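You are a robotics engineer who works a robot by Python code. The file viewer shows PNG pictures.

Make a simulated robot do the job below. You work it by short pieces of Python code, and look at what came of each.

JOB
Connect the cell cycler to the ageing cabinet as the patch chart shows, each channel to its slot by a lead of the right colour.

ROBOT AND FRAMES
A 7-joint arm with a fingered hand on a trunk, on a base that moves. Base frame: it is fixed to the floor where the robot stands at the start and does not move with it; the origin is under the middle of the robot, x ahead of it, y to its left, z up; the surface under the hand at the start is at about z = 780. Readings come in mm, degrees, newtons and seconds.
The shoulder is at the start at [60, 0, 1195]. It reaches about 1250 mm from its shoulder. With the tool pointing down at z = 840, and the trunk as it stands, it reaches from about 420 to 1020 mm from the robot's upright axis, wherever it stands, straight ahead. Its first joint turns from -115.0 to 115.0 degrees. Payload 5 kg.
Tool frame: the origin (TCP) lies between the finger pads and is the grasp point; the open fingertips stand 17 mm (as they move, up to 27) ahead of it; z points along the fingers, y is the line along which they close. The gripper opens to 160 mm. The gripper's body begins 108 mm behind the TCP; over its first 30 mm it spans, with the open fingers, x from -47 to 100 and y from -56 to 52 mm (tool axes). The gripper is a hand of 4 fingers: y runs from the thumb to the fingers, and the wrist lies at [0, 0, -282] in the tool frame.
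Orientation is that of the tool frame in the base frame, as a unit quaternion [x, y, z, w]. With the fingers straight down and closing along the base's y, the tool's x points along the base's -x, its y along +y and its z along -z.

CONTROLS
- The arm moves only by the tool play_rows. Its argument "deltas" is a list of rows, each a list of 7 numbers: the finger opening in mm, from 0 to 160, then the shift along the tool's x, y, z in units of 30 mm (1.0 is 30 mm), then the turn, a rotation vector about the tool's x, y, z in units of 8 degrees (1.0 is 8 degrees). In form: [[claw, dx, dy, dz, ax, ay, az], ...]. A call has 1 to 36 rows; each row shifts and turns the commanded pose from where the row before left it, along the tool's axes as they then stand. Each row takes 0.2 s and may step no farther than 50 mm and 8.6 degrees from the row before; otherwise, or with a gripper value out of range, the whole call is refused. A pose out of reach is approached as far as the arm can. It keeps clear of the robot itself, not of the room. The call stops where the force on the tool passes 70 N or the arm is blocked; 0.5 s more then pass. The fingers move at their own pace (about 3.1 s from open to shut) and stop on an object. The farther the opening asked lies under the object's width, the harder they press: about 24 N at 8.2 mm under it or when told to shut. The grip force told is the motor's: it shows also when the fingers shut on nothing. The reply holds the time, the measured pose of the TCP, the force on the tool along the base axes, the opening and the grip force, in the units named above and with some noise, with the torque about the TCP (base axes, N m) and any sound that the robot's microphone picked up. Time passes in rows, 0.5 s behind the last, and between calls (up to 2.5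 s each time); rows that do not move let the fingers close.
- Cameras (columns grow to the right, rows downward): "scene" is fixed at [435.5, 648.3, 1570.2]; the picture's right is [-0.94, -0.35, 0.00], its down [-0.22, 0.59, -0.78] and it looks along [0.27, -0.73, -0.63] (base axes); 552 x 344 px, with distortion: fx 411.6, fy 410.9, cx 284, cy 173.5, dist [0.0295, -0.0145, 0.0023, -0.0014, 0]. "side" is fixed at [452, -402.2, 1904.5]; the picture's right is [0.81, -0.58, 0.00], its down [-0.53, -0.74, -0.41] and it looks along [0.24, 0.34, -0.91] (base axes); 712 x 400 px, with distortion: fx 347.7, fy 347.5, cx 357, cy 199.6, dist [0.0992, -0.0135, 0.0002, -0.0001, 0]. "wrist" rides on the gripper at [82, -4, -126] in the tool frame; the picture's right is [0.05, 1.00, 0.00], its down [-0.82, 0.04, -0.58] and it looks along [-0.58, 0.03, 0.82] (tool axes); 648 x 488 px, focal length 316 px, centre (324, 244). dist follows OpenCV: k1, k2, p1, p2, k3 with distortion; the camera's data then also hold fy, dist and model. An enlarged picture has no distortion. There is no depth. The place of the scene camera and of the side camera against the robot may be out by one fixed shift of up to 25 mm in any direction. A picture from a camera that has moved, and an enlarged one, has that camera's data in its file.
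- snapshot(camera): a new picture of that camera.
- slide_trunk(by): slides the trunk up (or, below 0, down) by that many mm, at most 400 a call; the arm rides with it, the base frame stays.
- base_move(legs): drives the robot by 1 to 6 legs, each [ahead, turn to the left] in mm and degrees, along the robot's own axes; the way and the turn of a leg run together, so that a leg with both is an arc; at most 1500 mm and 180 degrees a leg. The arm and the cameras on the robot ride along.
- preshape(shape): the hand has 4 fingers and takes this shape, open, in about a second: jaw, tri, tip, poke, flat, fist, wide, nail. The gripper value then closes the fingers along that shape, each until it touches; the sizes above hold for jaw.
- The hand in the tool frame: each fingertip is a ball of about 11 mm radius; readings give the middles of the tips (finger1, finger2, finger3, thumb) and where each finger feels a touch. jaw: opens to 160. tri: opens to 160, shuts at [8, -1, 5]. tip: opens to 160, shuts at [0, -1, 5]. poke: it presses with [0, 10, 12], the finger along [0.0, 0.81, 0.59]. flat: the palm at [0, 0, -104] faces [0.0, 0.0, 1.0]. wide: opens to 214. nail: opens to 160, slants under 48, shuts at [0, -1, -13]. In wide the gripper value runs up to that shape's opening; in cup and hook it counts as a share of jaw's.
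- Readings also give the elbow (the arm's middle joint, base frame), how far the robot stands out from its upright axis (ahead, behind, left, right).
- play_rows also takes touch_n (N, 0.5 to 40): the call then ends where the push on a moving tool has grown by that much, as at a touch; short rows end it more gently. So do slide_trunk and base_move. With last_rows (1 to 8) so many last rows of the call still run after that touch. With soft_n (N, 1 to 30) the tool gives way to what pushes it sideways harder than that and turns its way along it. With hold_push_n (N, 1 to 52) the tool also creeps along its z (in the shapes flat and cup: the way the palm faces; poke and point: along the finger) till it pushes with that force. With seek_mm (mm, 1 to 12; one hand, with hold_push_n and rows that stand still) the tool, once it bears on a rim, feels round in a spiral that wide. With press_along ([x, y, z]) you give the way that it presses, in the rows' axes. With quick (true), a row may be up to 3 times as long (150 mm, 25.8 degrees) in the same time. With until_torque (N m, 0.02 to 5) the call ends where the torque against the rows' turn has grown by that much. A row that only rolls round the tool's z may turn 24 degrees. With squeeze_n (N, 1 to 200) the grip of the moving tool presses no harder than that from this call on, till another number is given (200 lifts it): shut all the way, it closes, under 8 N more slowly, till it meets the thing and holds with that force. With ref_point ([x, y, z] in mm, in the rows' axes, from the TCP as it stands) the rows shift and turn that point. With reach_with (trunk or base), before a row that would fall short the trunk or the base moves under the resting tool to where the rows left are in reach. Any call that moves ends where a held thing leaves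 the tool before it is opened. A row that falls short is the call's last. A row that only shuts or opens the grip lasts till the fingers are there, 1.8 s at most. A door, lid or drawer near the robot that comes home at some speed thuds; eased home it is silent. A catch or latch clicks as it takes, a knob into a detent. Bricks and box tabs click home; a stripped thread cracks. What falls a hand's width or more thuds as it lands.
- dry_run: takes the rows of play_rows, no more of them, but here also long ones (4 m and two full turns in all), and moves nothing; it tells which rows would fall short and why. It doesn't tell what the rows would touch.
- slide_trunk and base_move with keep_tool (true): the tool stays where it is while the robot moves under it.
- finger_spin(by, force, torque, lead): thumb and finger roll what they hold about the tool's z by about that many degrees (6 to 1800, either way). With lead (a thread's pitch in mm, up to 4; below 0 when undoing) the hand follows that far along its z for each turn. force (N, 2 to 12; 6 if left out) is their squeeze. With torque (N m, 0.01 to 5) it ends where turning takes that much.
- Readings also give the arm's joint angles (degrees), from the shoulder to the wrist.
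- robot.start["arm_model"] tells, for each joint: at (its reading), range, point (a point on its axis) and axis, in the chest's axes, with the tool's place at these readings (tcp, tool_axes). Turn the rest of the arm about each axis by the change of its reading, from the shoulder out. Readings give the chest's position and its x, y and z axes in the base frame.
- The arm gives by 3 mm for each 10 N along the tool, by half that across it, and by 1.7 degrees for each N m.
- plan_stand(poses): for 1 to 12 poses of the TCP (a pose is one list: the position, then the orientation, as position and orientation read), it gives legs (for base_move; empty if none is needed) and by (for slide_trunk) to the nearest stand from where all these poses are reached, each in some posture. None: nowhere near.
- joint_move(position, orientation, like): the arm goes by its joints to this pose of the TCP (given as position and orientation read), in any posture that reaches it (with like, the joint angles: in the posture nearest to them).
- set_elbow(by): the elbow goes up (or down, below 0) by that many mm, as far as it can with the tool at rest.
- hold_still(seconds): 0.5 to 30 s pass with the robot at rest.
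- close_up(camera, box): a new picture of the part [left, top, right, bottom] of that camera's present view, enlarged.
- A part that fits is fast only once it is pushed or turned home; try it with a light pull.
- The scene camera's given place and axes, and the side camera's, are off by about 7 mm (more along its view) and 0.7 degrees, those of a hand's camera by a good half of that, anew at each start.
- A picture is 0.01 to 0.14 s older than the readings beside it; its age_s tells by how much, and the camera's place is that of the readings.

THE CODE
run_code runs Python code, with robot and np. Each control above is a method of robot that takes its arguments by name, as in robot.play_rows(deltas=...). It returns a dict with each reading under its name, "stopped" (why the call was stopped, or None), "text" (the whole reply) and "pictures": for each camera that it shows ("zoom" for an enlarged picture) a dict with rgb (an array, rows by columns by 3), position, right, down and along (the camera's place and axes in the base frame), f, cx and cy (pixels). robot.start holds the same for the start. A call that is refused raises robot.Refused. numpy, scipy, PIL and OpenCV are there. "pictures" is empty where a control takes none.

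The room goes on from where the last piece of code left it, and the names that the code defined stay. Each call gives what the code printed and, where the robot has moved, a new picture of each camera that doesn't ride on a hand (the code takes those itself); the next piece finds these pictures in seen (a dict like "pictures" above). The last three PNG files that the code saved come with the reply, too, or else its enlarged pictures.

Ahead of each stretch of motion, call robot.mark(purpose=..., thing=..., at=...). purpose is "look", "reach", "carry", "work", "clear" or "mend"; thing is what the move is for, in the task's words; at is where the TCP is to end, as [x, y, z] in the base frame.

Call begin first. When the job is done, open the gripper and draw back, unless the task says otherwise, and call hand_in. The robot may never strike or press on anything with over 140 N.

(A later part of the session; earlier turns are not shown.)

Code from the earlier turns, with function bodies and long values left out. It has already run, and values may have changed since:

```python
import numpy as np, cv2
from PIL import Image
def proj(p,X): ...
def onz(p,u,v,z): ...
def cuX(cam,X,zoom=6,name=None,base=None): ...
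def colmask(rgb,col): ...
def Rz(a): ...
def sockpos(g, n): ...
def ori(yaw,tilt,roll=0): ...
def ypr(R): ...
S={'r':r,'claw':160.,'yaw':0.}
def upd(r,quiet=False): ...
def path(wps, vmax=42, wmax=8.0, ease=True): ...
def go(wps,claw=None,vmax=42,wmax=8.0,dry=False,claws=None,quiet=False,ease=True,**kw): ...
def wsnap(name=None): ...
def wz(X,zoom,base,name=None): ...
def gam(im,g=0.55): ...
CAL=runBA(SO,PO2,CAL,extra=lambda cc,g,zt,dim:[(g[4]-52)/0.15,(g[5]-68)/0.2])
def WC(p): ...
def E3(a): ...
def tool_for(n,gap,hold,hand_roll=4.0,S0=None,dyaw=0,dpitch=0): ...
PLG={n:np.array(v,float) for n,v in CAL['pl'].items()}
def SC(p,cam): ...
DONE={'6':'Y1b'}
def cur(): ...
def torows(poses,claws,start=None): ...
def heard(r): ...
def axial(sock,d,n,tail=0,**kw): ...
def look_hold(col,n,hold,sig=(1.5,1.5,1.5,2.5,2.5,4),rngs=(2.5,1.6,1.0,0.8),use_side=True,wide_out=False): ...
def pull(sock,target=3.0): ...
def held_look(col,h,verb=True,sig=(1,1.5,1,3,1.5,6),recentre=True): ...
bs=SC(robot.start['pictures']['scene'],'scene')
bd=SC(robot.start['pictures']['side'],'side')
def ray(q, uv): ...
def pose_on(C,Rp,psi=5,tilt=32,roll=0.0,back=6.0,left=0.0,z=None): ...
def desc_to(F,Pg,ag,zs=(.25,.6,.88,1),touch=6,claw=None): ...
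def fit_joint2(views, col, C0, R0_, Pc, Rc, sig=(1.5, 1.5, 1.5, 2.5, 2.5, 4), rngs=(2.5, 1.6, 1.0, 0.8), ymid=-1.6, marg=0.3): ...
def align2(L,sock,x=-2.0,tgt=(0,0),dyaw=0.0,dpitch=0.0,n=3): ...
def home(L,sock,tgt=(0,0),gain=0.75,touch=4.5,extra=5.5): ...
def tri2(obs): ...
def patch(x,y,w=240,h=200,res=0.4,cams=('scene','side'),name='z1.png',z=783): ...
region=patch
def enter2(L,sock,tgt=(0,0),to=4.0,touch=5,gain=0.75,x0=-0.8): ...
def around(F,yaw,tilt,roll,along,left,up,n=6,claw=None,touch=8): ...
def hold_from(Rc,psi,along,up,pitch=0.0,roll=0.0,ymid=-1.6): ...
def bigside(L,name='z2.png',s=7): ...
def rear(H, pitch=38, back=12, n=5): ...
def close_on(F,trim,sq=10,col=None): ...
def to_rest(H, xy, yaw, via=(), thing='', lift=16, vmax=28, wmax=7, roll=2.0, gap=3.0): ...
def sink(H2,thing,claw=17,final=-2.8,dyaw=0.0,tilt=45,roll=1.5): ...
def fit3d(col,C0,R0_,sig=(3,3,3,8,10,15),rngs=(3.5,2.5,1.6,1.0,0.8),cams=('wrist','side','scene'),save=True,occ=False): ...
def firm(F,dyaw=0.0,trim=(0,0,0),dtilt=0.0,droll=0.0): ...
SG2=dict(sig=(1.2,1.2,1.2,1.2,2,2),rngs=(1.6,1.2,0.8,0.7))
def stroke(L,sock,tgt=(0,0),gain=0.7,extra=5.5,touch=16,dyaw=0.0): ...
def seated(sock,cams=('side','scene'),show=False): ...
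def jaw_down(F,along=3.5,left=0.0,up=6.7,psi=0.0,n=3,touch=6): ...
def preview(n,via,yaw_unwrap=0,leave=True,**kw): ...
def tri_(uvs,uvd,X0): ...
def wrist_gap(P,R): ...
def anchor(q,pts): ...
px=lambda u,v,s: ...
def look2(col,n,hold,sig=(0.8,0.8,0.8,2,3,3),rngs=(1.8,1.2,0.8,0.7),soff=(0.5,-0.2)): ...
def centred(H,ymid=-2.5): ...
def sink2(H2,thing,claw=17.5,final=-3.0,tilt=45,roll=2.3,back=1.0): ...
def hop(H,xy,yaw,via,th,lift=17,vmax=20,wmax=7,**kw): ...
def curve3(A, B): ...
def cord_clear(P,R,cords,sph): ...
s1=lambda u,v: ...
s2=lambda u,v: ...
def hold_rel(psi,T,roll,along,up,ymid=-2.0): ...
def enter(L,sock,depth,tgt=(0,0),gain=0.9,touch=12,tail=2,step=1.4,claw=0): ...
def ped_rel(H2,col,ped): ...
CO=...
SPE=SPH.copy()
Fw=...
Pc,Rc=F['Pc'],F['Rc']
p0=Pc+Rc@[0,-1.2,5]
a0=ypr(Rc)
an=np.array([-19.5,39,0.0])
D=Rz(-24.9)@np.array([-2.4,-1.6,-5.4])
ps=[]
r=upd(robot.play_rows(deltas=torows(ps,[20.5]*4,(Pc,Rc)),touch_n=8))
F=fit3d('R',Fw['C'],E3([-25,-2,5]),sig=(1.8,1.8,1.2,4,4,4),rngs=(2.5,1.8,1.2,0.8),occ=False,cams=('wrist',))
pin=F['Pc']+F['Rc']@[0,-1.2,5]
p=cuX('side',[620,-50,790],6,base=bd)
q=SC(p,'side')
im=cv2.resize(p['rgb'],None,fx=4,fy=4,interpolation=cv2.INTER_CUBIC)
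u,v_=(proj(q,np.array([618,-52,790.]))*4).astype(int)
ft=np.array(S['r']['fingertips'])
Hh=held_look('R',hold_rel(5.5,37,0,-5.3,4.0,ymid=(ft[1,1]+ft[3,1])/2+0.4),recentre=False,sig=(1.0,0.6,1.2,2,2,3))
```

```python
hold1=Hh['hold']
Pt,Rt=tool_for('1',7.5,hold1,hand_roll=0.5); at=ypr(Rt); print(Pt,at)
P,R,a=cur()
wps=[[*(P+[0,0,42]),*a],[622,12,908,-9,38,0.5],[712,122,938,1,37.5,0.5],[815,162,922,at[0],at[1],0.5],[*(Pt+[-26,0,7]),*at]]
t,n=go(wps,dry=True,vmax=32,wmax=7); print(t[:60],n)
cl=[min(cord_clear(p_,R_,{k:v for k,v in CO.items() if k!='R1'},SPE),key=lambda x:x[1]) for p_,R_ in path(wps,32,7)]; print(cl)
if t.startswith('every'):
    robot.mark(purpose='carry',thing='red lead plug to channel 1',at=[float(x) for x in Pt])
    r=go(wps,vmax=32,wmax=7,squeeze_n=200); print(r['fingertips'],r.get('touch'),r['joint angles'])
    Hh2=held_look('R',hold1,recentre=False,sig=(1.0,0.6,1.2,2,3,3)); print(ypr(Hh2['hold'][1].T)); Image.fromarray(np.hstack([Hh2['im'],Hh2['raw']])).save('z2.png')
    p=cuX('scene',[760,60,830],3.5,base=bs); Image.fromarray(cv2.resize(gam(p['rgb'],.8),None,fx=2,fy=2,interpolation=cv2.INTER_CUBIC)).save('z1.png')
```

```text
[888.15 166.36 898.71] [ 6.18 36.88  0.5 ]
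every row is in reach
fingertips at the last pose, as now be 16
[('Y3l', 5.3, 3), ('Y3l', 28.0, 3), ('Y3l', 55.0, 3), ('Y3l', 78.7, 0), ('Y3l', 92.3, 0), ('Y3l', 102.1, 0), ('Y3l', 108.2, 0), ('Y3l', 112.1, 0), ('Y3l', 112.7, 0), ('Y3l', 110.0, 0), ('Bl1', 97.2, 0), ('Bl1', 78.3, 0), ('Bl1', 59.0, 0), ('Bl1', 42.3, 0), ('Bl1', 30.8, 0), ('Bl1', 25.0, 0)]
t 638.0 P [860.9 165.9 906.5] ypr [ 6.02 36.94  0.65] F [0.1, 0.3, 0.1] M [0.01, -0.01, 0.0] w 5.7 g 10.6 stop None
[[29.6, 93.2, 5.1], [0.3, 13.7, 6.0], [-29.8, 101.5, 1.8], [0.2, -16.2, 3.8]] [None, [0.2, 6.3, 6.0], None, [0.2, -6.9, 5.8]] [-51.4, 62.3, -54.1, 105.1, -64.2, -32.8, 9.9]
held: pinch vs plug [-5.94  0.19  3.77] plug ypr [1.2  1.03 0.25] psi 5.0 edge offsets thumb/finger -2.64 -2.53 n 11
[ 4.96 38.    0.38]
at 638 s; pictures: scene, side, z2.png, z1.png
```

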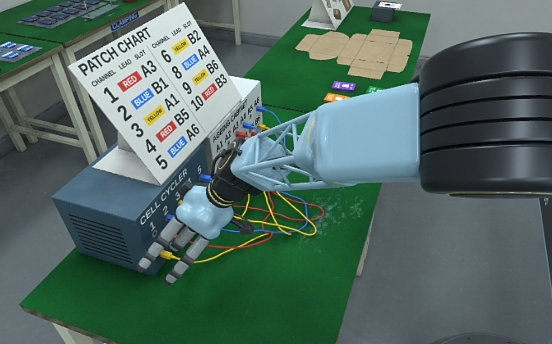

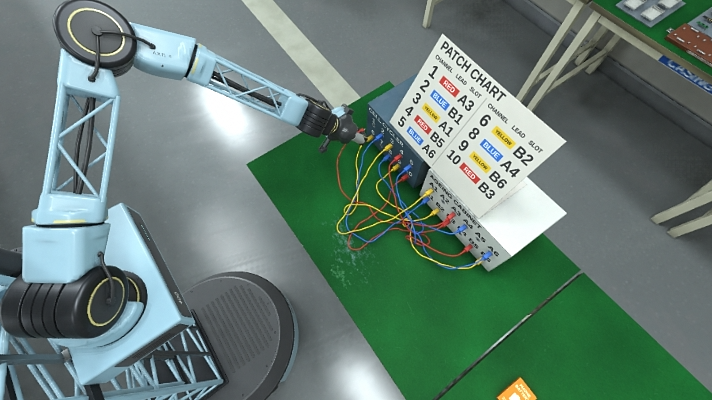

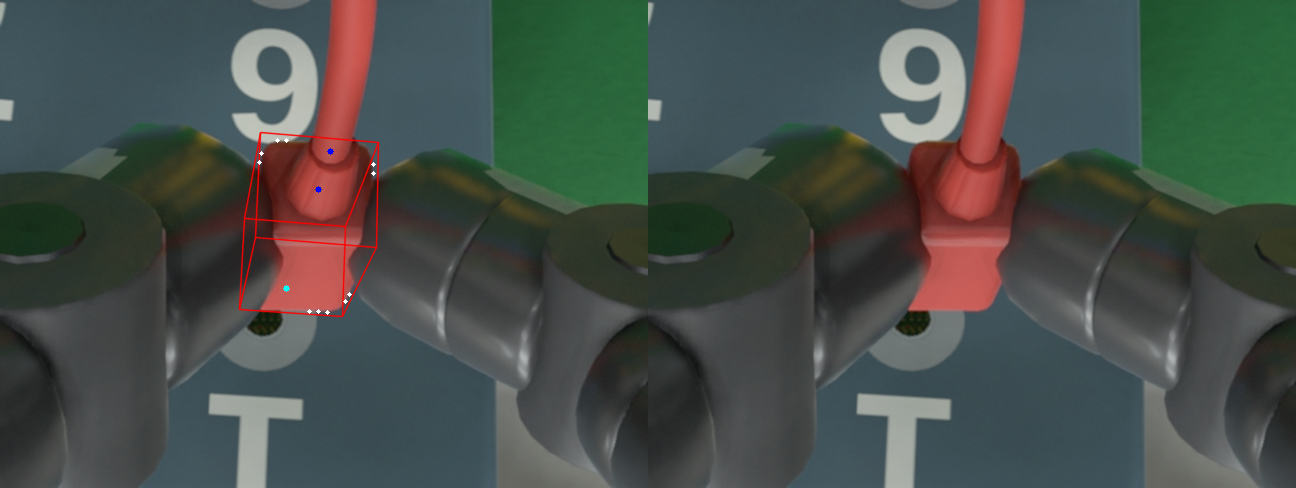

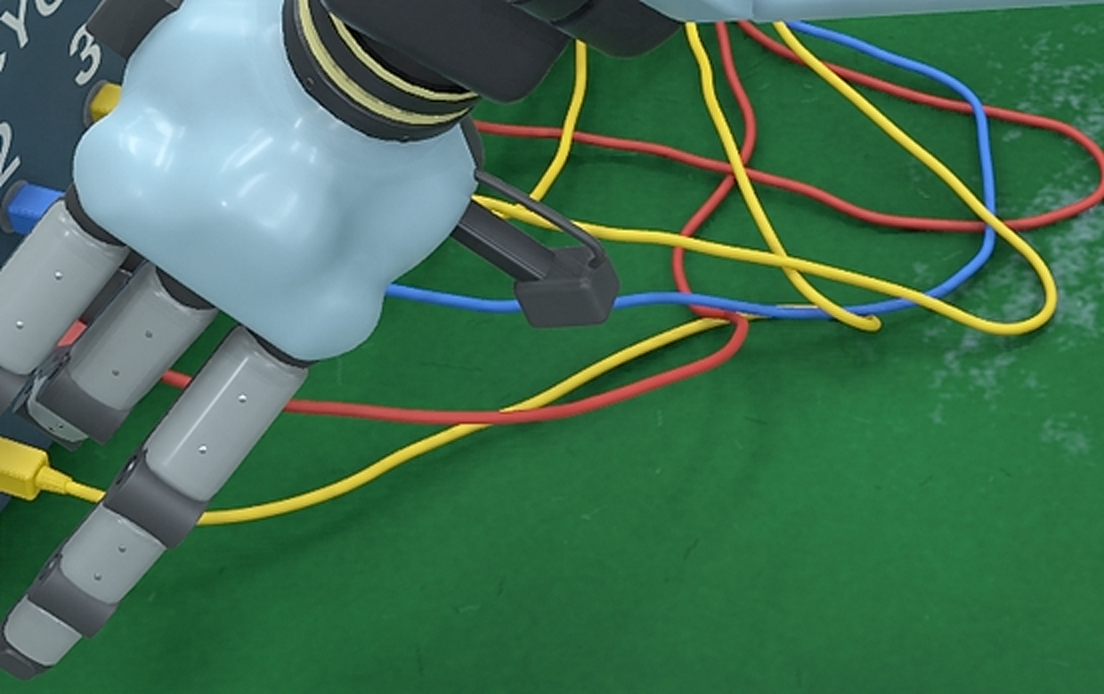

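```python
hold1=Hh2['hold']; Pt,Rt=tool_for('1',7.0,hold1,hand_roll=0.5,dyaw=0.8); at=ypr(Rt); Pt=Pt+[0,0,0.5]; print(Pt,at)
r=go([[*(Pt+[-11,0,2]),*at],[*Pt,*at]],vmax=24,wmax=7); print(r['fingertips'],r.get('touch'))
L=look_hold('R','1',hold1,sig=(1.5,1.5,1.5,2.5,2.5,4)); bigside(L)
```

```text
[888.33 165.49 898.96] [ 6.16 38.01  0.5 ]
t 639.0 P [888.6 164.8 898. ] ypr [ 5.91 37.86  0.28] F [0.1, 0.2, -0.7] M [0.0, 0.0, 0.02] w 5.2 g 10.4 stop None
[[31.0, 93.6, 5.3], [0.3, 14.2, 6.7], [-29.8, 101.5, 1.8], [-0.1, -16.6, 4.5]] [None, [-0.1, 5.8, 6.5], None, [-0.2, -7.0, 5.9]]
sockets ['7'] ['1', '7'] edges [6, 18] fit [-0.3   0.06 -0.16  0.23  0.07  0.48]
plug ypr [1.32 0.22 0.41] hand [ 6.05 37.84  0.32] pinch vs plug [-5.58 -0.61  3.93] TIP-SOCKET [-5.7  -0.17 -1.04] sd 0.51 0.36
at 639 s; pictures: scene, side, z1.png, z2.png
```

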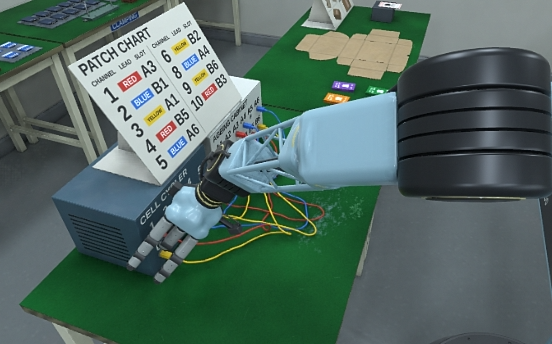

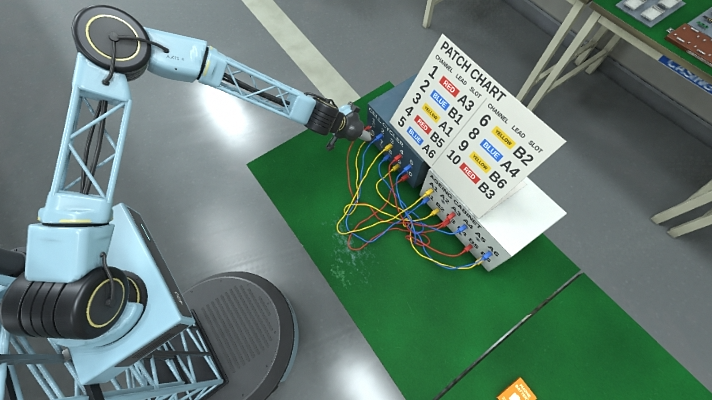

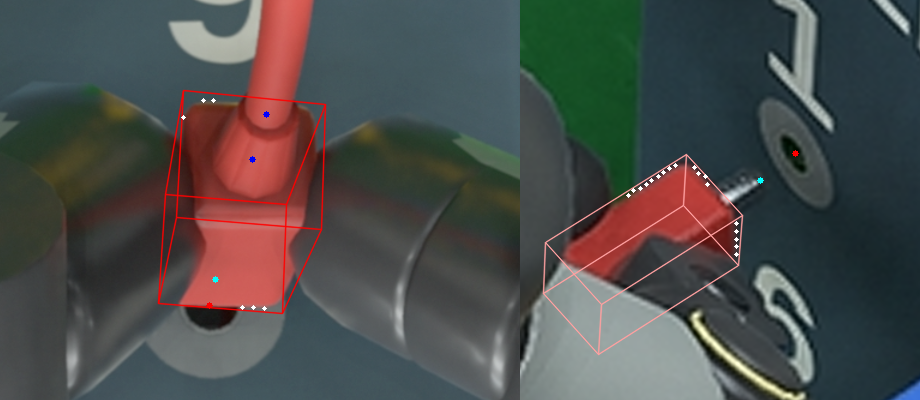

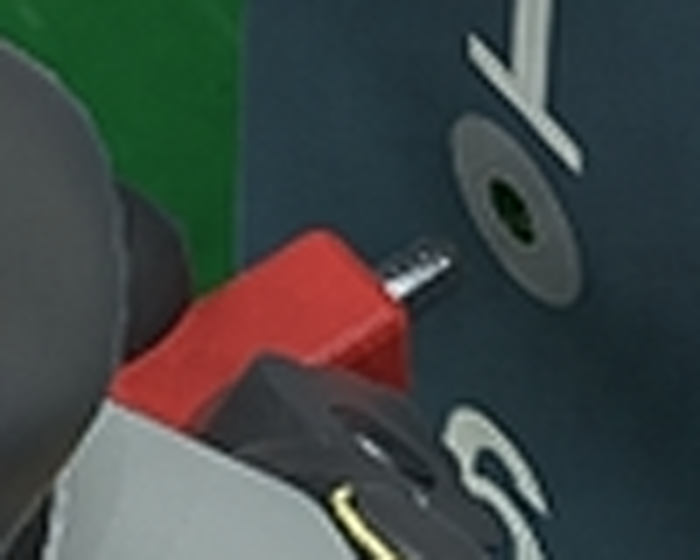

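```python
P,R,a=cur()
robot.mark(purpose='work',thing='red lead plug into channel 1',at=[float(P[0]+15.5),float(P[1]+0.3),float(P[2]+1.0)])
r=align2(L,'1',x=-3.0,tgt=(0.2,0.1),n=2)
L=look_hold('R','1',L['hold'],**SG2); bigside(L)
```

```text
t 639.9 P [891.8 164.2 899.7] ypr [ 5.91 37.86  0.28] F [1.3, -0.1, -1.1] M [0.0, 0.03, 0.0] w 5.2 g 10.8 stop None
sockets ['7'] ['7'] edges [6, 19] fit [ 0.47 -0.17 -0.15 -0.44 -0.32  0.17]
plug ypr [ 0.81 -0.2   0.64] hand [ 5.98 37.96  0.37] pinch vs plug [-6.02 -0.47  4.11] TIP-SOCKET [-2.63 -0.95  1.22] sd 0.39 0.31
at 640 s; pictures: scene, side, z1.png, z2.png
```

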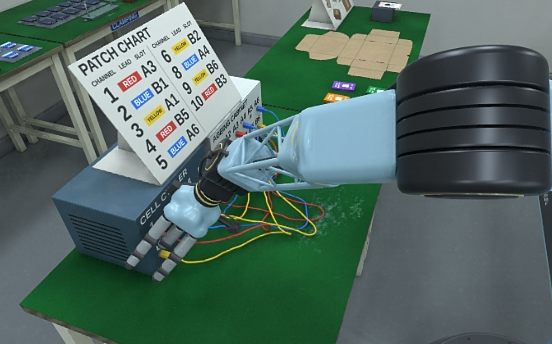

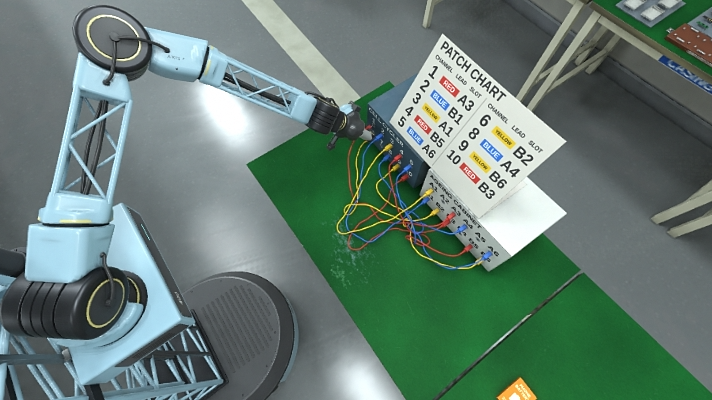

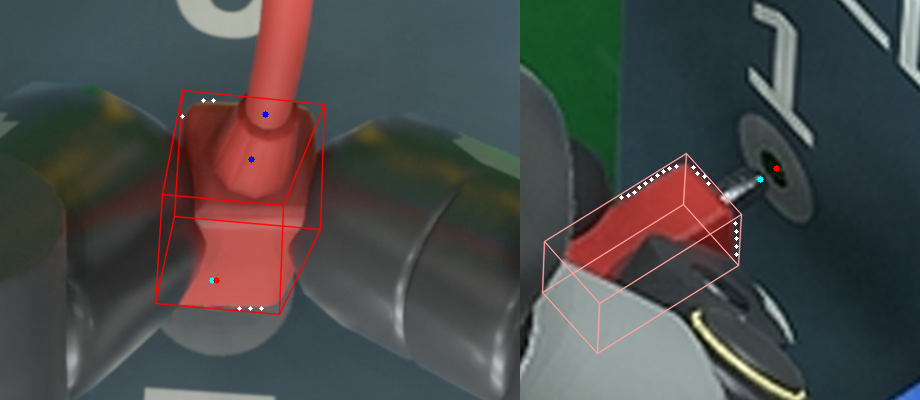

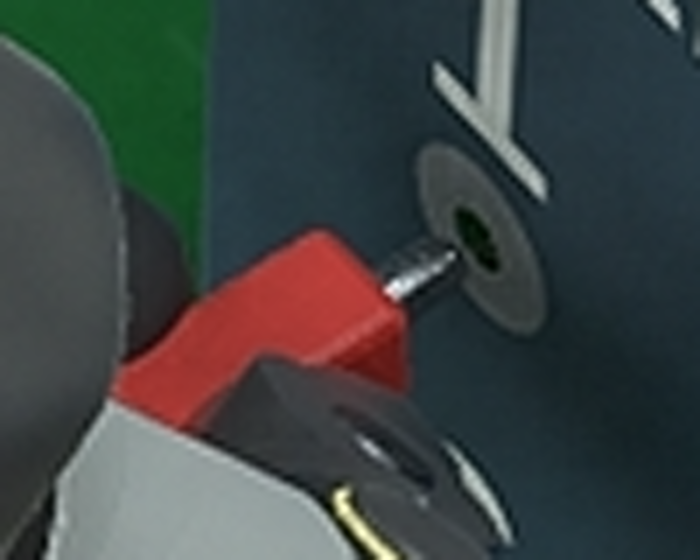

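```python
r=enter(L,'1',2.3,tgt=(0.1,0.3),gain=0.8,touch=5,tail=0,step=1.2)
L=look_hold('R','1',L['hold'],**SG2); bigside(L)
e=L['tip']-sockpos(CAL['g'],'1')
if not r['stopped'] and e[0]>1.0 and -r['ft_force'][0]<4.5:
    r=axial('1',9.6-e[0]+5.0,8,tail=1,touch_n=15)
    if heard(r):
        f=pull('1',4.5); print('pull',f)
    L=look_hold('R','1',L['hold'],**SG2); bigside(L)
```

```text
t 640.9 P [896.9 165.7 899.5] ypr [ 5.91 37.86  0.28] F [-1.5, -0.7, 0.3] M [0.04, 0.04, -0.03] w 5.2 g 10.7 stop None
[] None [None, [0.2, 6.1, 6.1], None, [0.3, -6.8, 5.8]]
sockets ['7'] ['7'] edges [7, 19] fit [ 0.13 -0.07 -0.36 -0.64  1.13  0.01]
plug ypr [0.26 0.91 0.59] hand [ 6.06 37.97  0.3 ] pinch vs plug [-6.23 -0.47  4.35] TIP-SOCKET [1.42 0.09 0.16] sd 0.40 0.31
t 643.1 P [906.5 166.2 899.8] ypr [ 5.95 37.87  0.38] F [-10.1, -0.7, -0.4] M [-0.04, 0.06, 0.0] w 6.2 g 24.1 stop None
['heard: snap'] None [None, [-0.2, 6.7, 5.6], None, [-0.4, -7.2, 4.8]]
t 644.4 P [905.1 165.7 898.3] ypr [ 5.95 38.23  0.36] F [5.0, 0.2, -1.0] M [0.01, 0.0, 0.05] w 4.9 g 23.7 stop None
[] [4.85, 1.3, -0.69] [None, [0.0, 5.4, 5.8], None, [0.5, -6.8, 5.4]]
pull 4.85
sockets ['7'] ['7'] edges [6, 18] fit [-0.92  0.47  0.57  1.66  0.55 -0.68]
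plug ypr [1.97 1.12 0.05] hand [ 6.1 38.3  0.4] pinch vs plug [-5.37 -0.83  3.72] TIP-SOCKET [ 9.58  0.27 -0.33] sd 0.40 0.31
at 644 s; pictures: scene, side, z1.png, z2.png
```

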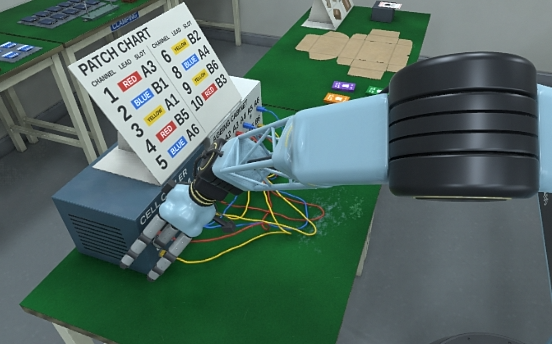

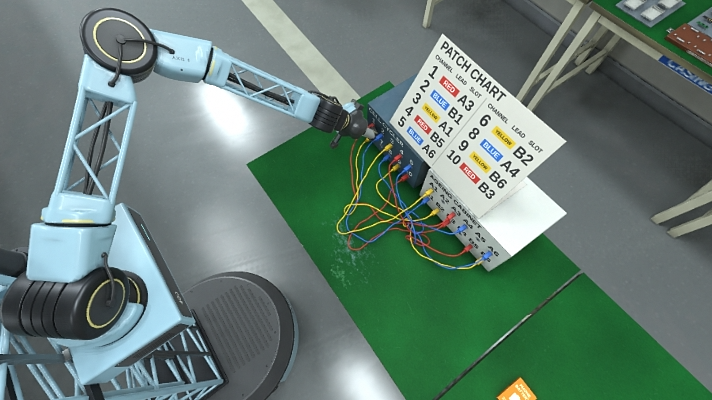

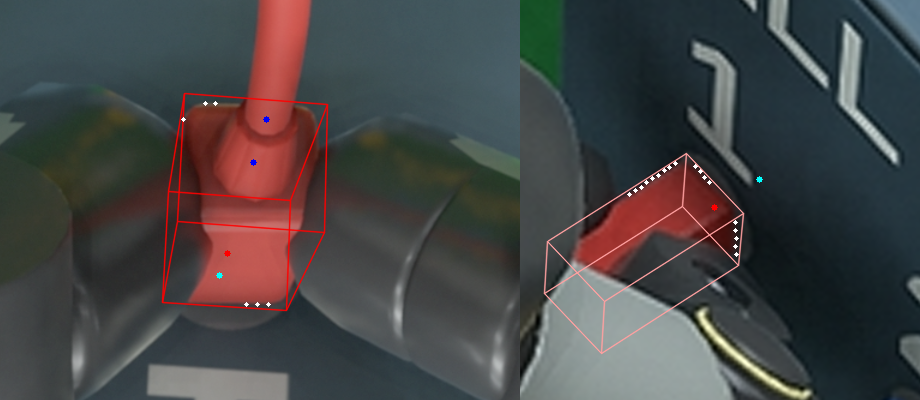

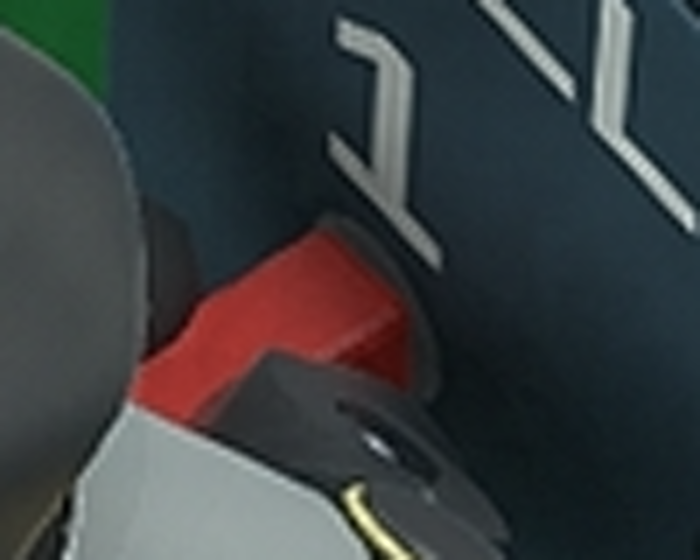

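```python
P,R,a=cur(); robot.mark(purpose='clear',thing='red plug in channel 1',at=[float(x) for x in P+[-30,0,28]])
r=upd(robot.play_rows(deltas=[[20,0,0,0,0,0,0]])); S['claw']=20; print(r['fingertips'],r.get('touch'))
DONE['1']='R1b'; PLG.pop('R1b')
ims=[seated(s) for s in ['A1','A3','A4','A6','B1','B2','B3','B5','B6']]
Image.fromarray(np.hstack(ims[:5])).save('z1.png'); Image.fromarray(np.hstack(ims[5:])).save('z2.png')
ims=[seated(s) for s in ['4','5','8','9','10']]; Image.fromarray(np.hstack(ims)).save('z3.png')
```

```text
t 646.4 P [904.6 165.6 898.6] ypr [ 5.99 38.38  0.47] F [0.2, 0.4, 0.0] M [-0.01, 0.0, -0.02] w 21.0 g 0.2 stop None
[[30.2, 121.5, -13.0], [-0.6, 20.9, 6.1], [-30.1, 118.4, -8.3], [0.2, -22.9, 4.1]] None
A1 face-socket [-0.54 -0.01 -0.14] ypr [1.82 0.38 1.14] edges [55, 2]
A3 face-socket [-0.57  0.05 -0.28] ypr [ 2.37 -1.34  0.08] edges [52, 30]
A4 face-socket [-0.92  0.37 -0.25] ypr [-2.45 -1.44 -0.68] edges [53, 57]
A6 face-socket [-0.42  0.14 -0.1 ] ypr [ 0.63 -1.3  -2.62] edges [53, 58]
B1 face-socket [-0.33  0.06 -0.23] ypr [2.16 0.52 5.12] edges [54, 0]
B2 face-socket [-0.65  0.38 -0.46] ypr [-0.48  2.15  4.11] edges [54, 0]
B3 face-socket [0.63 2.05 1.13] ypr [ -0.28  -2.71 -25.78] edges [51, 0]
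B5 face-socket [-0.56  0.24  0.08] ypr [ 0.8  -1.34  0.02] edges [54, 10]
B6 face-socket [-0.4   0.31 -0.18] ypr [-0.86 -0.41 -0.27] edges [54, 26]
4 face-socket [-0.41  0.03 -0.4 ] ypr [4.92 0.09 0.08] edges [56, 2]
5 face-socket [-0.54  0.13 -0.78] ypr [ 4.1   1.82 -0.57] edges [57, 0]
8 face-socket [-1.06  0.12 -0.83] ypr [5.43 1.1  0.4 ] edges [56, 0]
9 face-socket [-0.14  0.21 -0.69] ypr [3.16 2.   3.4 ] edges [55, 0]
10 face-socket [-0.91  0.37 -0.2 ] ypr [-0.26  1.29 -3.09] edges [56, 0]
at 646 s; pictures: scene, side, z1.png, z2.png, z3.png
```

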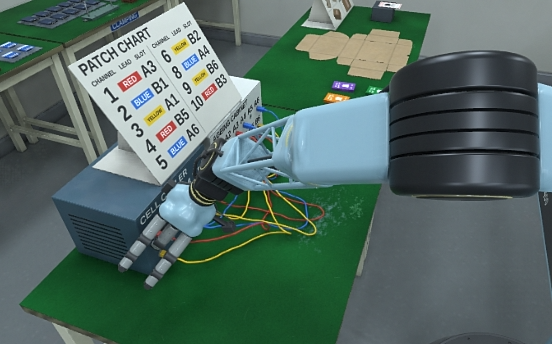

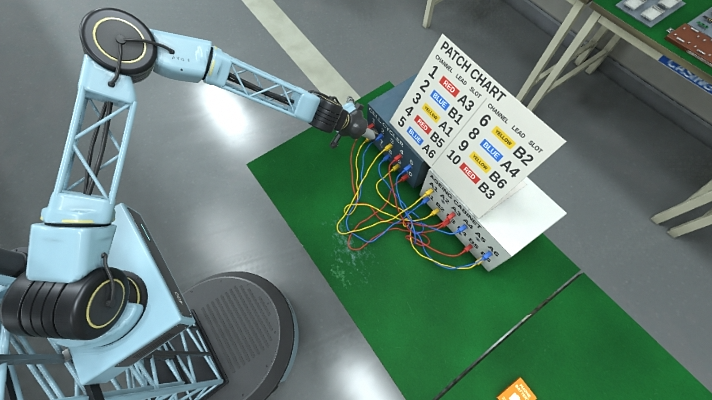

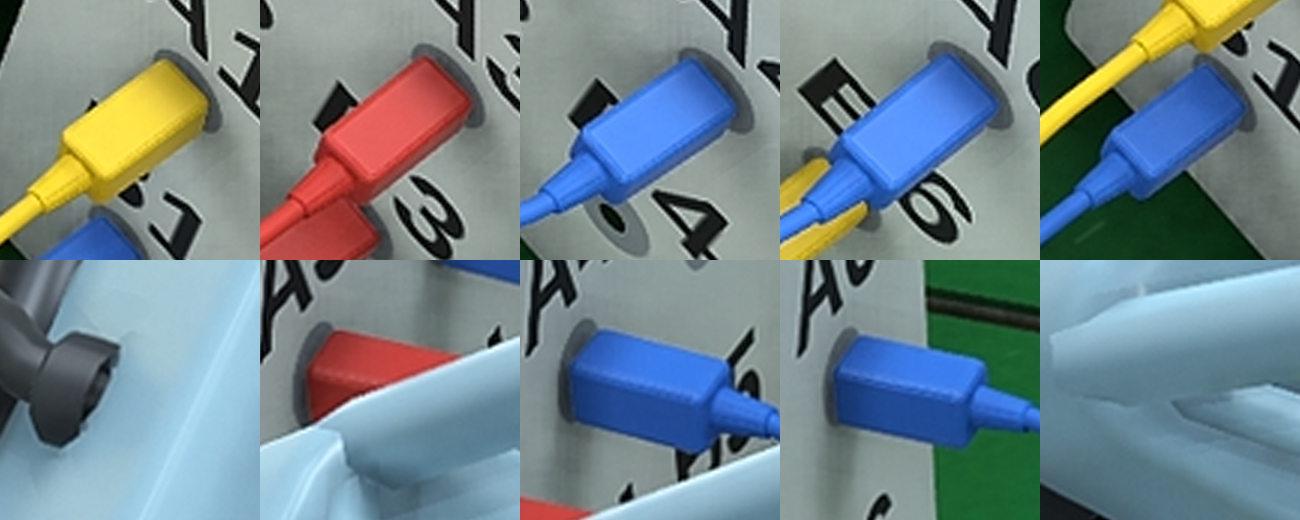

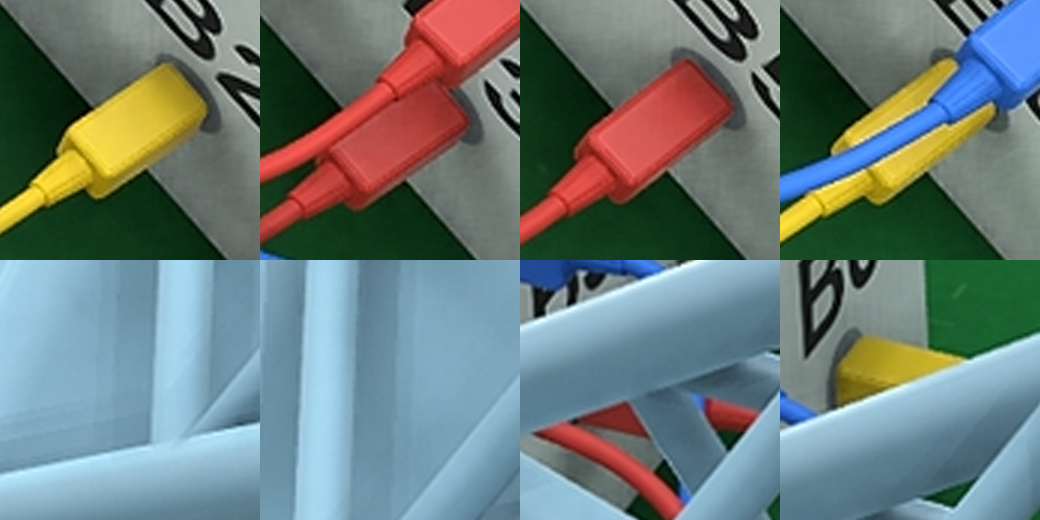

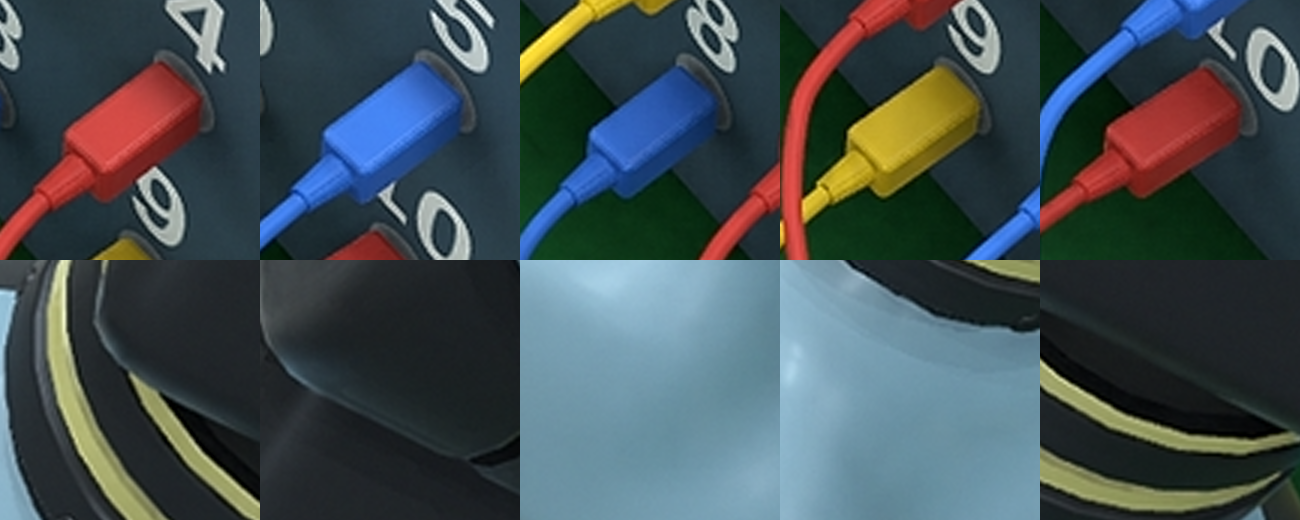

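```python
P,R,a=cur()
wps=[[*(P+[-24,0,26]),*a],[845,195,935,4,43,5],[800,262,925,0,48,12]]
t,n=go(wps,dry=True,vmax=36); print(t[:40],n)
robot.mark(purpose='clear',thing='red plug in channel 1',at=[800.0,262.0,925.0])
r=go(wps,vmax=36); print(r['fingertips'],r.get('touch'),r['joint angles'])
ims=[seated(s) for s in ['1','2','6','8','10']]; Image.fromarray(np.hstack(ims)).save('z1.png')
region(840,90,w=260,h=220,res=0.36,name='z2.png')
```

```text
every row is in reach
fingertips at the  7
t 648.3 P [799.  258.9 923.9] ypr [-0.06 47.56 11.82] F [0.3, 0.1, 0.0] M [0.01, 0.01, 0.0] w 21.0 g 0.1 stop None
[[30.1, 124.3, -14.9], [-0.6, 20.9, 6.1], [-30.0, 119.2, -9.6], [0.2, -22.9, 4.1]] None [-66.4, 63.4, -56.8, 116.3, -32.4, -35.6, 2.6]
1 face-socket [-0.32  0.06  0.03] ypr [ 1.31  0.43 -2.65] edges [58, 56]
2 face-socket [-0.72 -0.06  0.19] ypr [ 2.23 -0.13  2.43] edges [56, 58]
6 face-socket [-1.47  0.06 -0.44] ypr [ 2.58 -3.1   6.49] edges [56, 57]
8 face-socket [-1.29 -0.32  0.03] ypr [ 4.66 -0.27  0.21] edges [55, 56]
10 face-socket [-0.99  0.14  0.35] ypr [-1.15 -0.4  -2.58] edges [55, 40]
at 648 s; pictures: scene, side, z1.png, z2.png
```

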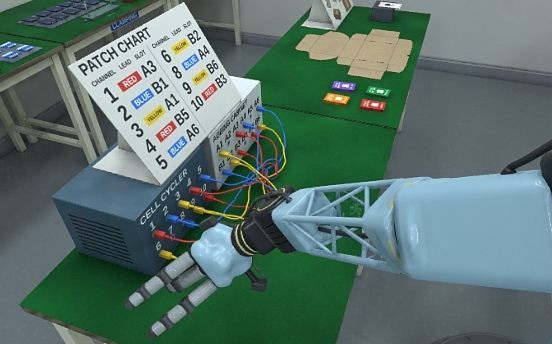

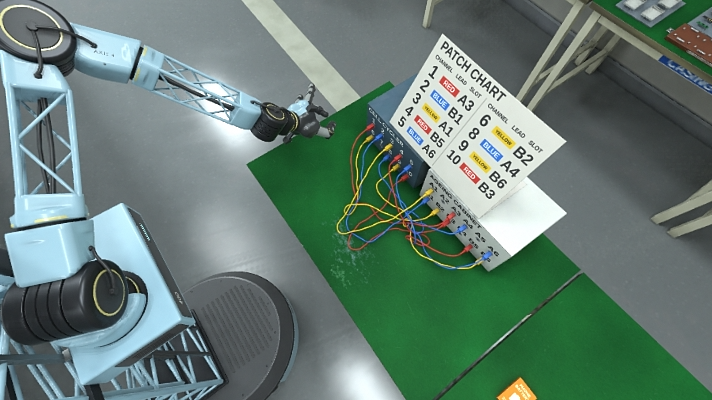

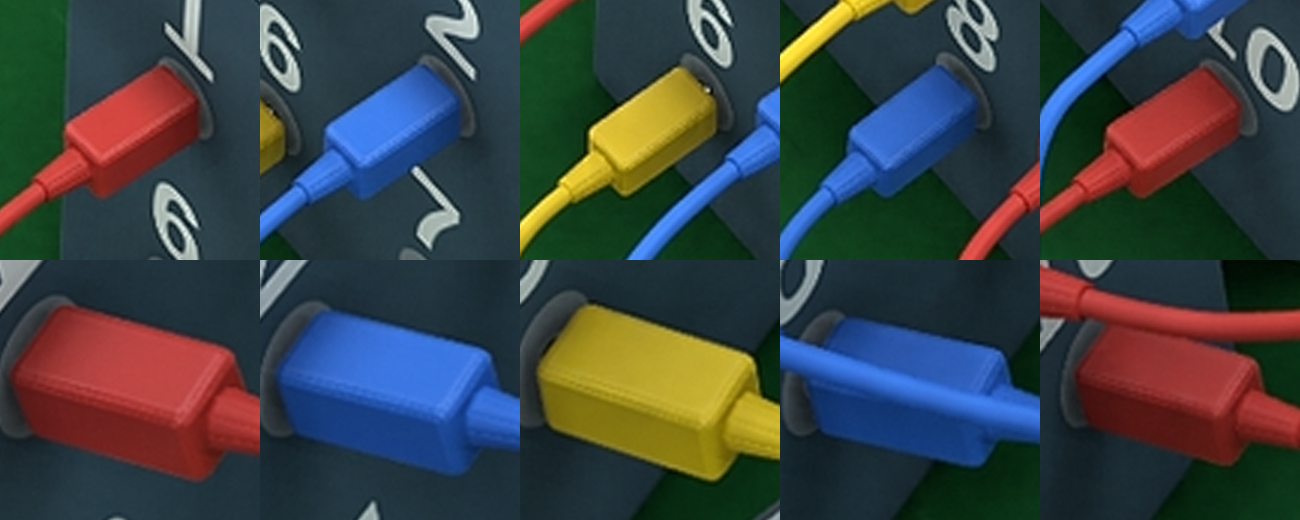

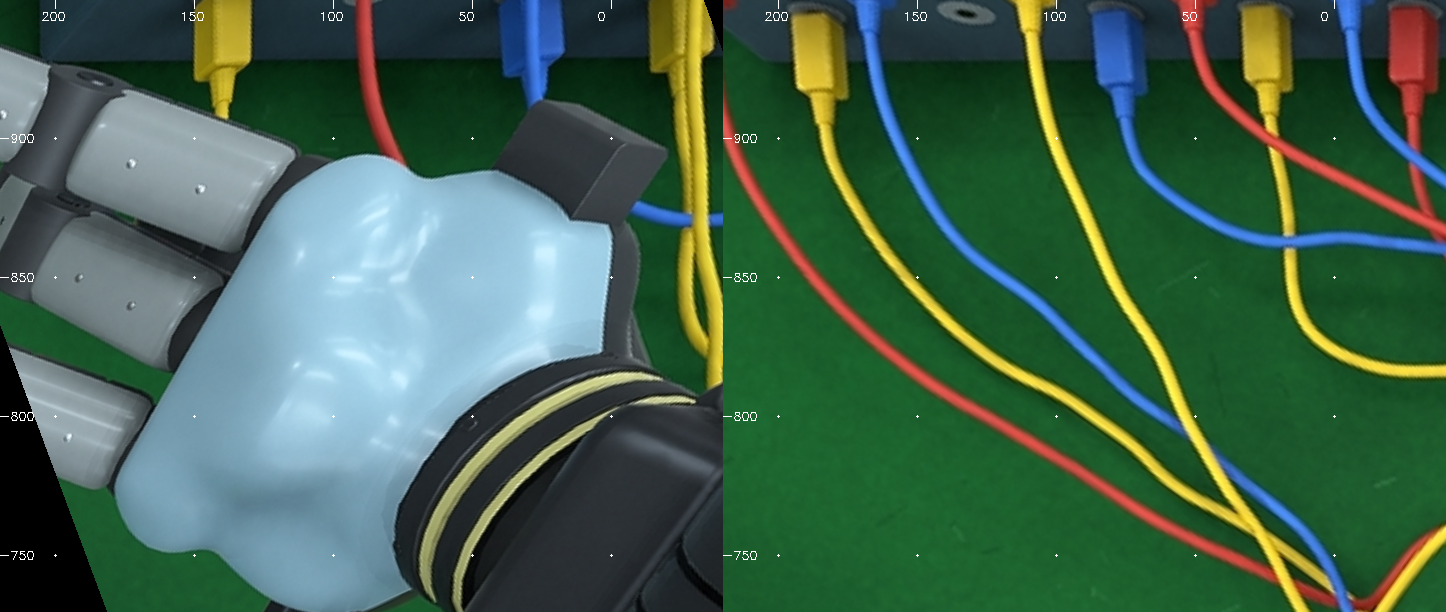

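```python
wp=wsnap(); a2=wz(np.array([850,110,850.]),1.6,wp); Image.fromarray(cv2.resize(gam(a2['rgb'],.7),None,fx=2,fy=2,interpolation=cv2.INTER_CUBIC)).save('z1.png')
ps_=cuX('side',[845,100,850],6,base=bd); Image.fromarray(cv2.resize(ps_['rgb'],None,fx=2,fy=2,interpolation=cv2.INTER_CUBIC)).save('z2.png')
for s in ['9','3','4','5']: seated(s)
```

```text
9 face-socket [-0.16  0.    0.01] ypr [ 2.33 -0.35  4.01] edges [55, 54]
3 face-socket [-0.41 -0.09 -0.14] ypr [ 2.48 -1.    2.22] edges [56, 57]
4 face-socket [-0.57 -0.17 -0.07] ypr [ 4.36 -1.14  0.27] edges [55, 56]
5 face-socket [-0.77 -0.15  0.06] ypr [ 3.18 -0.63 -0.19] edges [55, 57]
at 648 s; pictures: z1.png, z2.png
```

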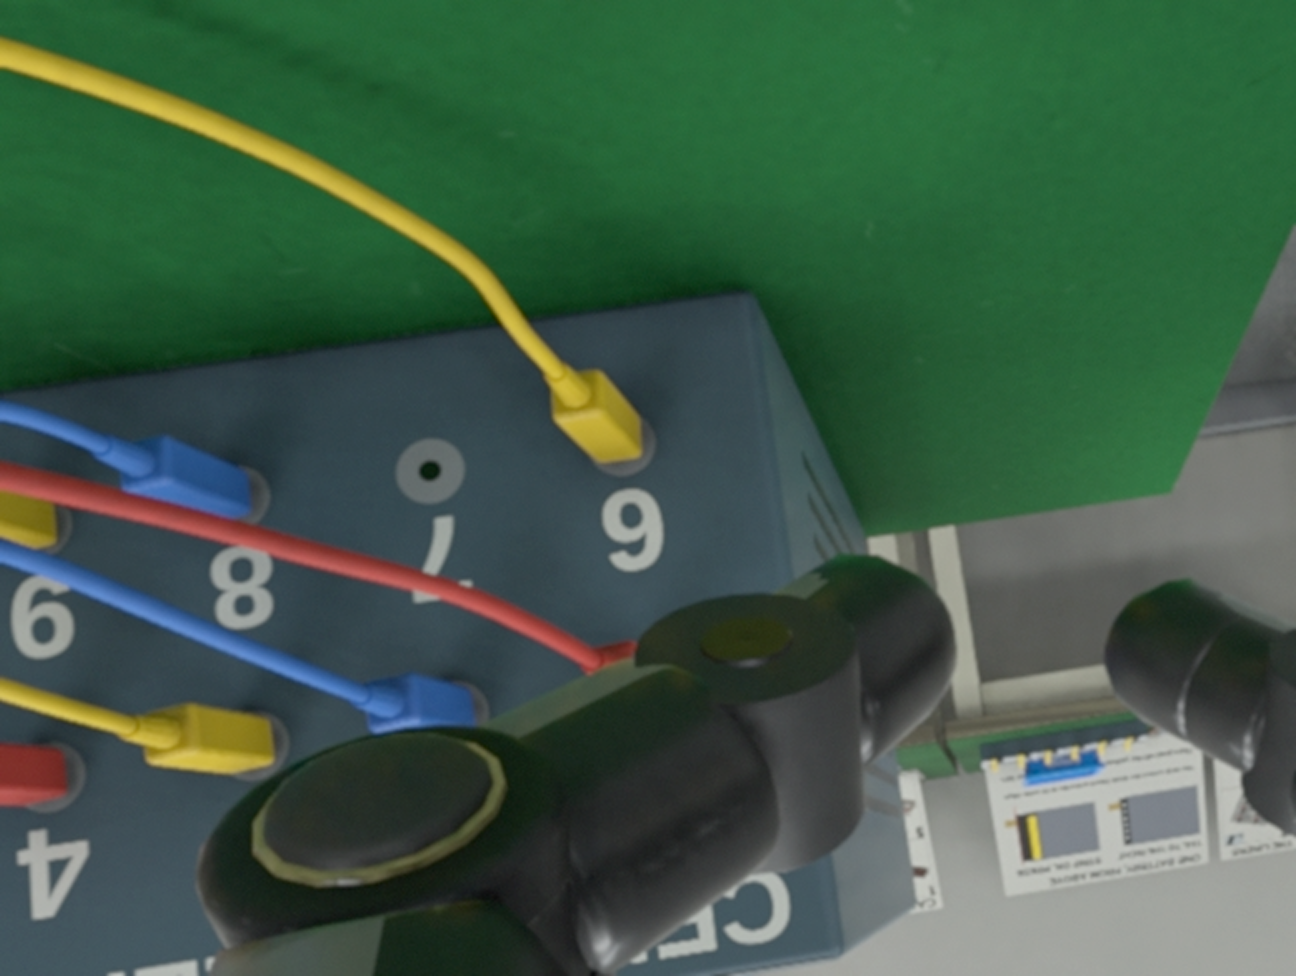

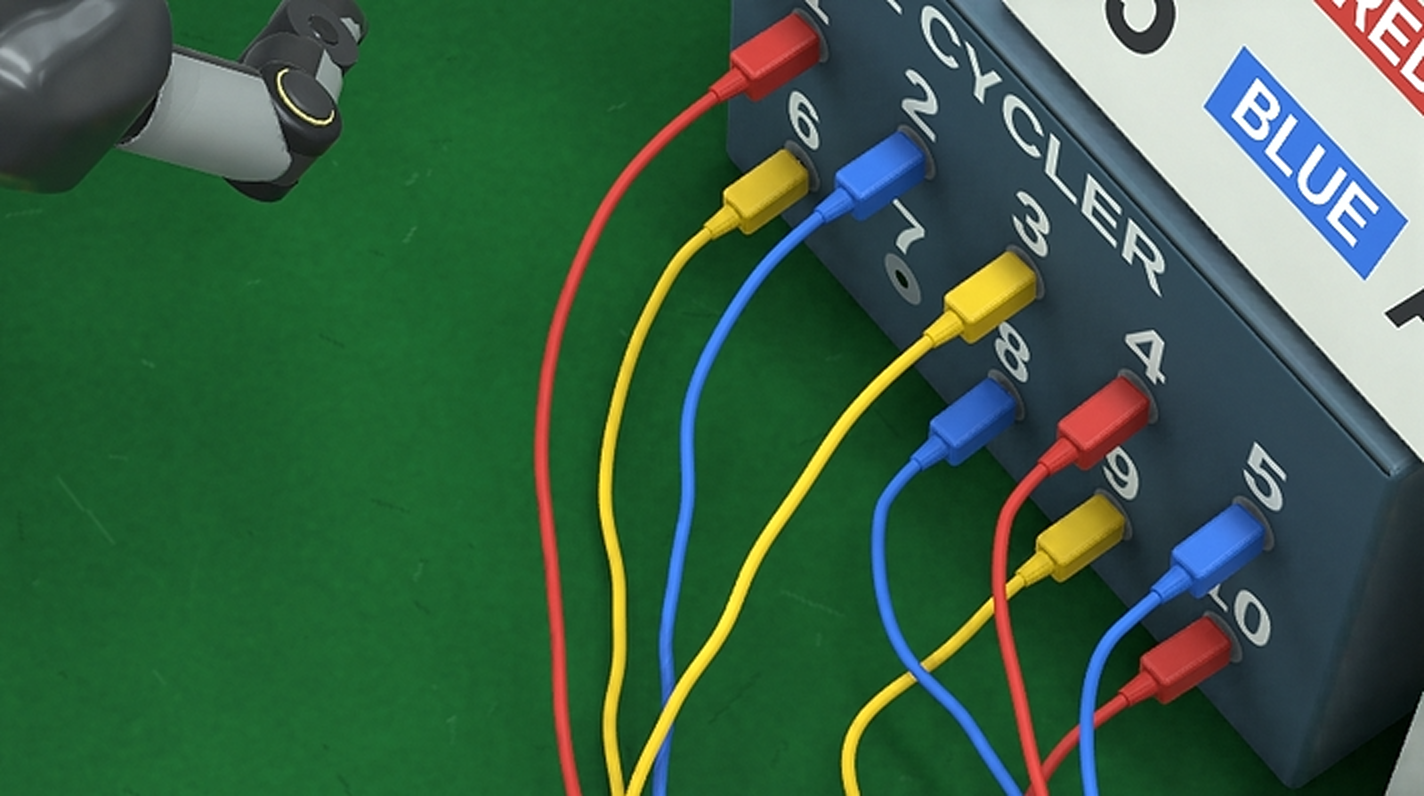

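```python
qs=SC(ps_,'side'); qw=WC(wp) if 'f' in wp else None
full=wp; print([k for k in wp.keys()])
SIDE={'R1':[(712,98),(650,150),(600,215),(562,305),(542,400),(545,520),(558,650),(572,790)],
'Y1':[(708,235),(672,278),(635,345),(610,430),(605,510),(618,590),(612,720)],
'Bl1':[(818,218),(765,265),(715,340),(690,410),(686,500),(670,610),(662,790)],
'Y3l':[(927,343),(860,405),(800,490),(748,570),(715,640),(665,725),(635,790)],
'Bl2':[(915,465),(885,500),(877,550),(895,630),(950,705),(1010,790)],
'R3':[(1042,470),(1008,510),(1000,580),(1012,670),(1038,790)],
'Y2':[(1018,582),(975,625),(920,675),(865,715),(850,780)]}
cols={'R1':'R','Y1':'Y','Bl1':'B','Y3l':'Y','Bl2':'B','R3':'R','Y2':'Y'}
img=wp['rgb']; qw=WC(wp); im=cv2.resize(gam(img,.7),None,fx=2,fy=2,interpolation=cv2.INTER_CUBIC)
for nm,pts in SIDE.items():
    m=colmask(img,cols[nm]); print(nm)
    for uv in pts:
        hits=[]
        for z in np.arange(783,897,1.0):
            X=onz(qs,(uv[0]-0.5)/2,(uv[1]-0.5)/2,z); u,v_=proj(qw,X)
            if 0<=u<647 and 0<=v_<487 and m[int(round(v_)),int(round(u))]>0.03: hits.append(z)
        groups=np.split(np.array(hits),np.where(np.diff(hits)>1.5)[0]+1) if hits else []
        print('  ',[onz(qs,(uv[0]-0.5)/2,(uv[1]-0.5)/2,g.mean()).round(0).tolist() for g in groups])
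Image.fromarray(im).save('z1.png')
```

```text
['position', 'right', 'down', 'along', 'f', 'cx', 'cy', 'age_s', 'rgb', 'tool']
R1
   [[891.0, 165.0, 888.0]]
   [[867.0, 162.0, 886.0]]
   [[859.0, 178.0, 840.0], [843.0, 155.0, 882.0]]
   [[837.0, 168.0, 822.0], [817.0, 138.0, 878.0]]
   [[815.0, 148.0, 813.0]]
   []
   []
   []
Y1
   [[890.0, 164.0, 818.0]]
   [[874.0, 161.0, 812.0]]
   [[854.0, 152.0, 804.0]]
   [[831.0, 134.0, 798.0]]
   [[814.0, 113.0, 794.0]]
   []
   []
Bl1
   [[934.0, 163.0, 791.0], [917.0, 143.0, 830.0], [905.0, 129.0, 857.0], [898.0, 120.0, 874.0], [892.0, 113.0, 888.0]]
   [[897.0, 143.0, 821.0], [896.0, 142.0, 824.0], [884.0, 127.0, 852.0], [883.0, 125.0, 856.0], [876.0, 116.0, 873.0], [874.0, 115.0, 876.0], [870.0, 110.0, 886.0], [868.0, 107.0, 891.0]]
   [[867.0, 128.0, 825.0], [864.0, 124.0, 833.0], [861.0, 121.0, 840.0], [859.0, 119.0, 844.0], [855.0, 113.0, 855.0], [850.0, 107.0, 868.0], [849.0, 105.0, 871.0], [847.0, 102.0, 877.0]]
   [[841.0, 106.0, 838.0], [838.0, 102.0, 846.0]]
   []
   []
   []
Y3l
   [[892.0, 60.0, 887.0]]
   [[866.0, 58.0, 881.0]]
   []
   []
   []
   []
   []
Bl2
   [[898.0, 65.0, 805.0], [896.0, 64.0, 809.0], [892.0, 59.0, 820.0], [880.0, 47.0, 848.0]]
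   [[877.0, 55.0, 820.0]]
   []
   []
   []
   []
R3
   [[922.0, 35.0, 820.0]]
   [[904.0, 29.0, 822.0]]
   []
   []
   []
Y2
   []
   []
   []
   []
   []
at 648 s; pictures: z1.png
```

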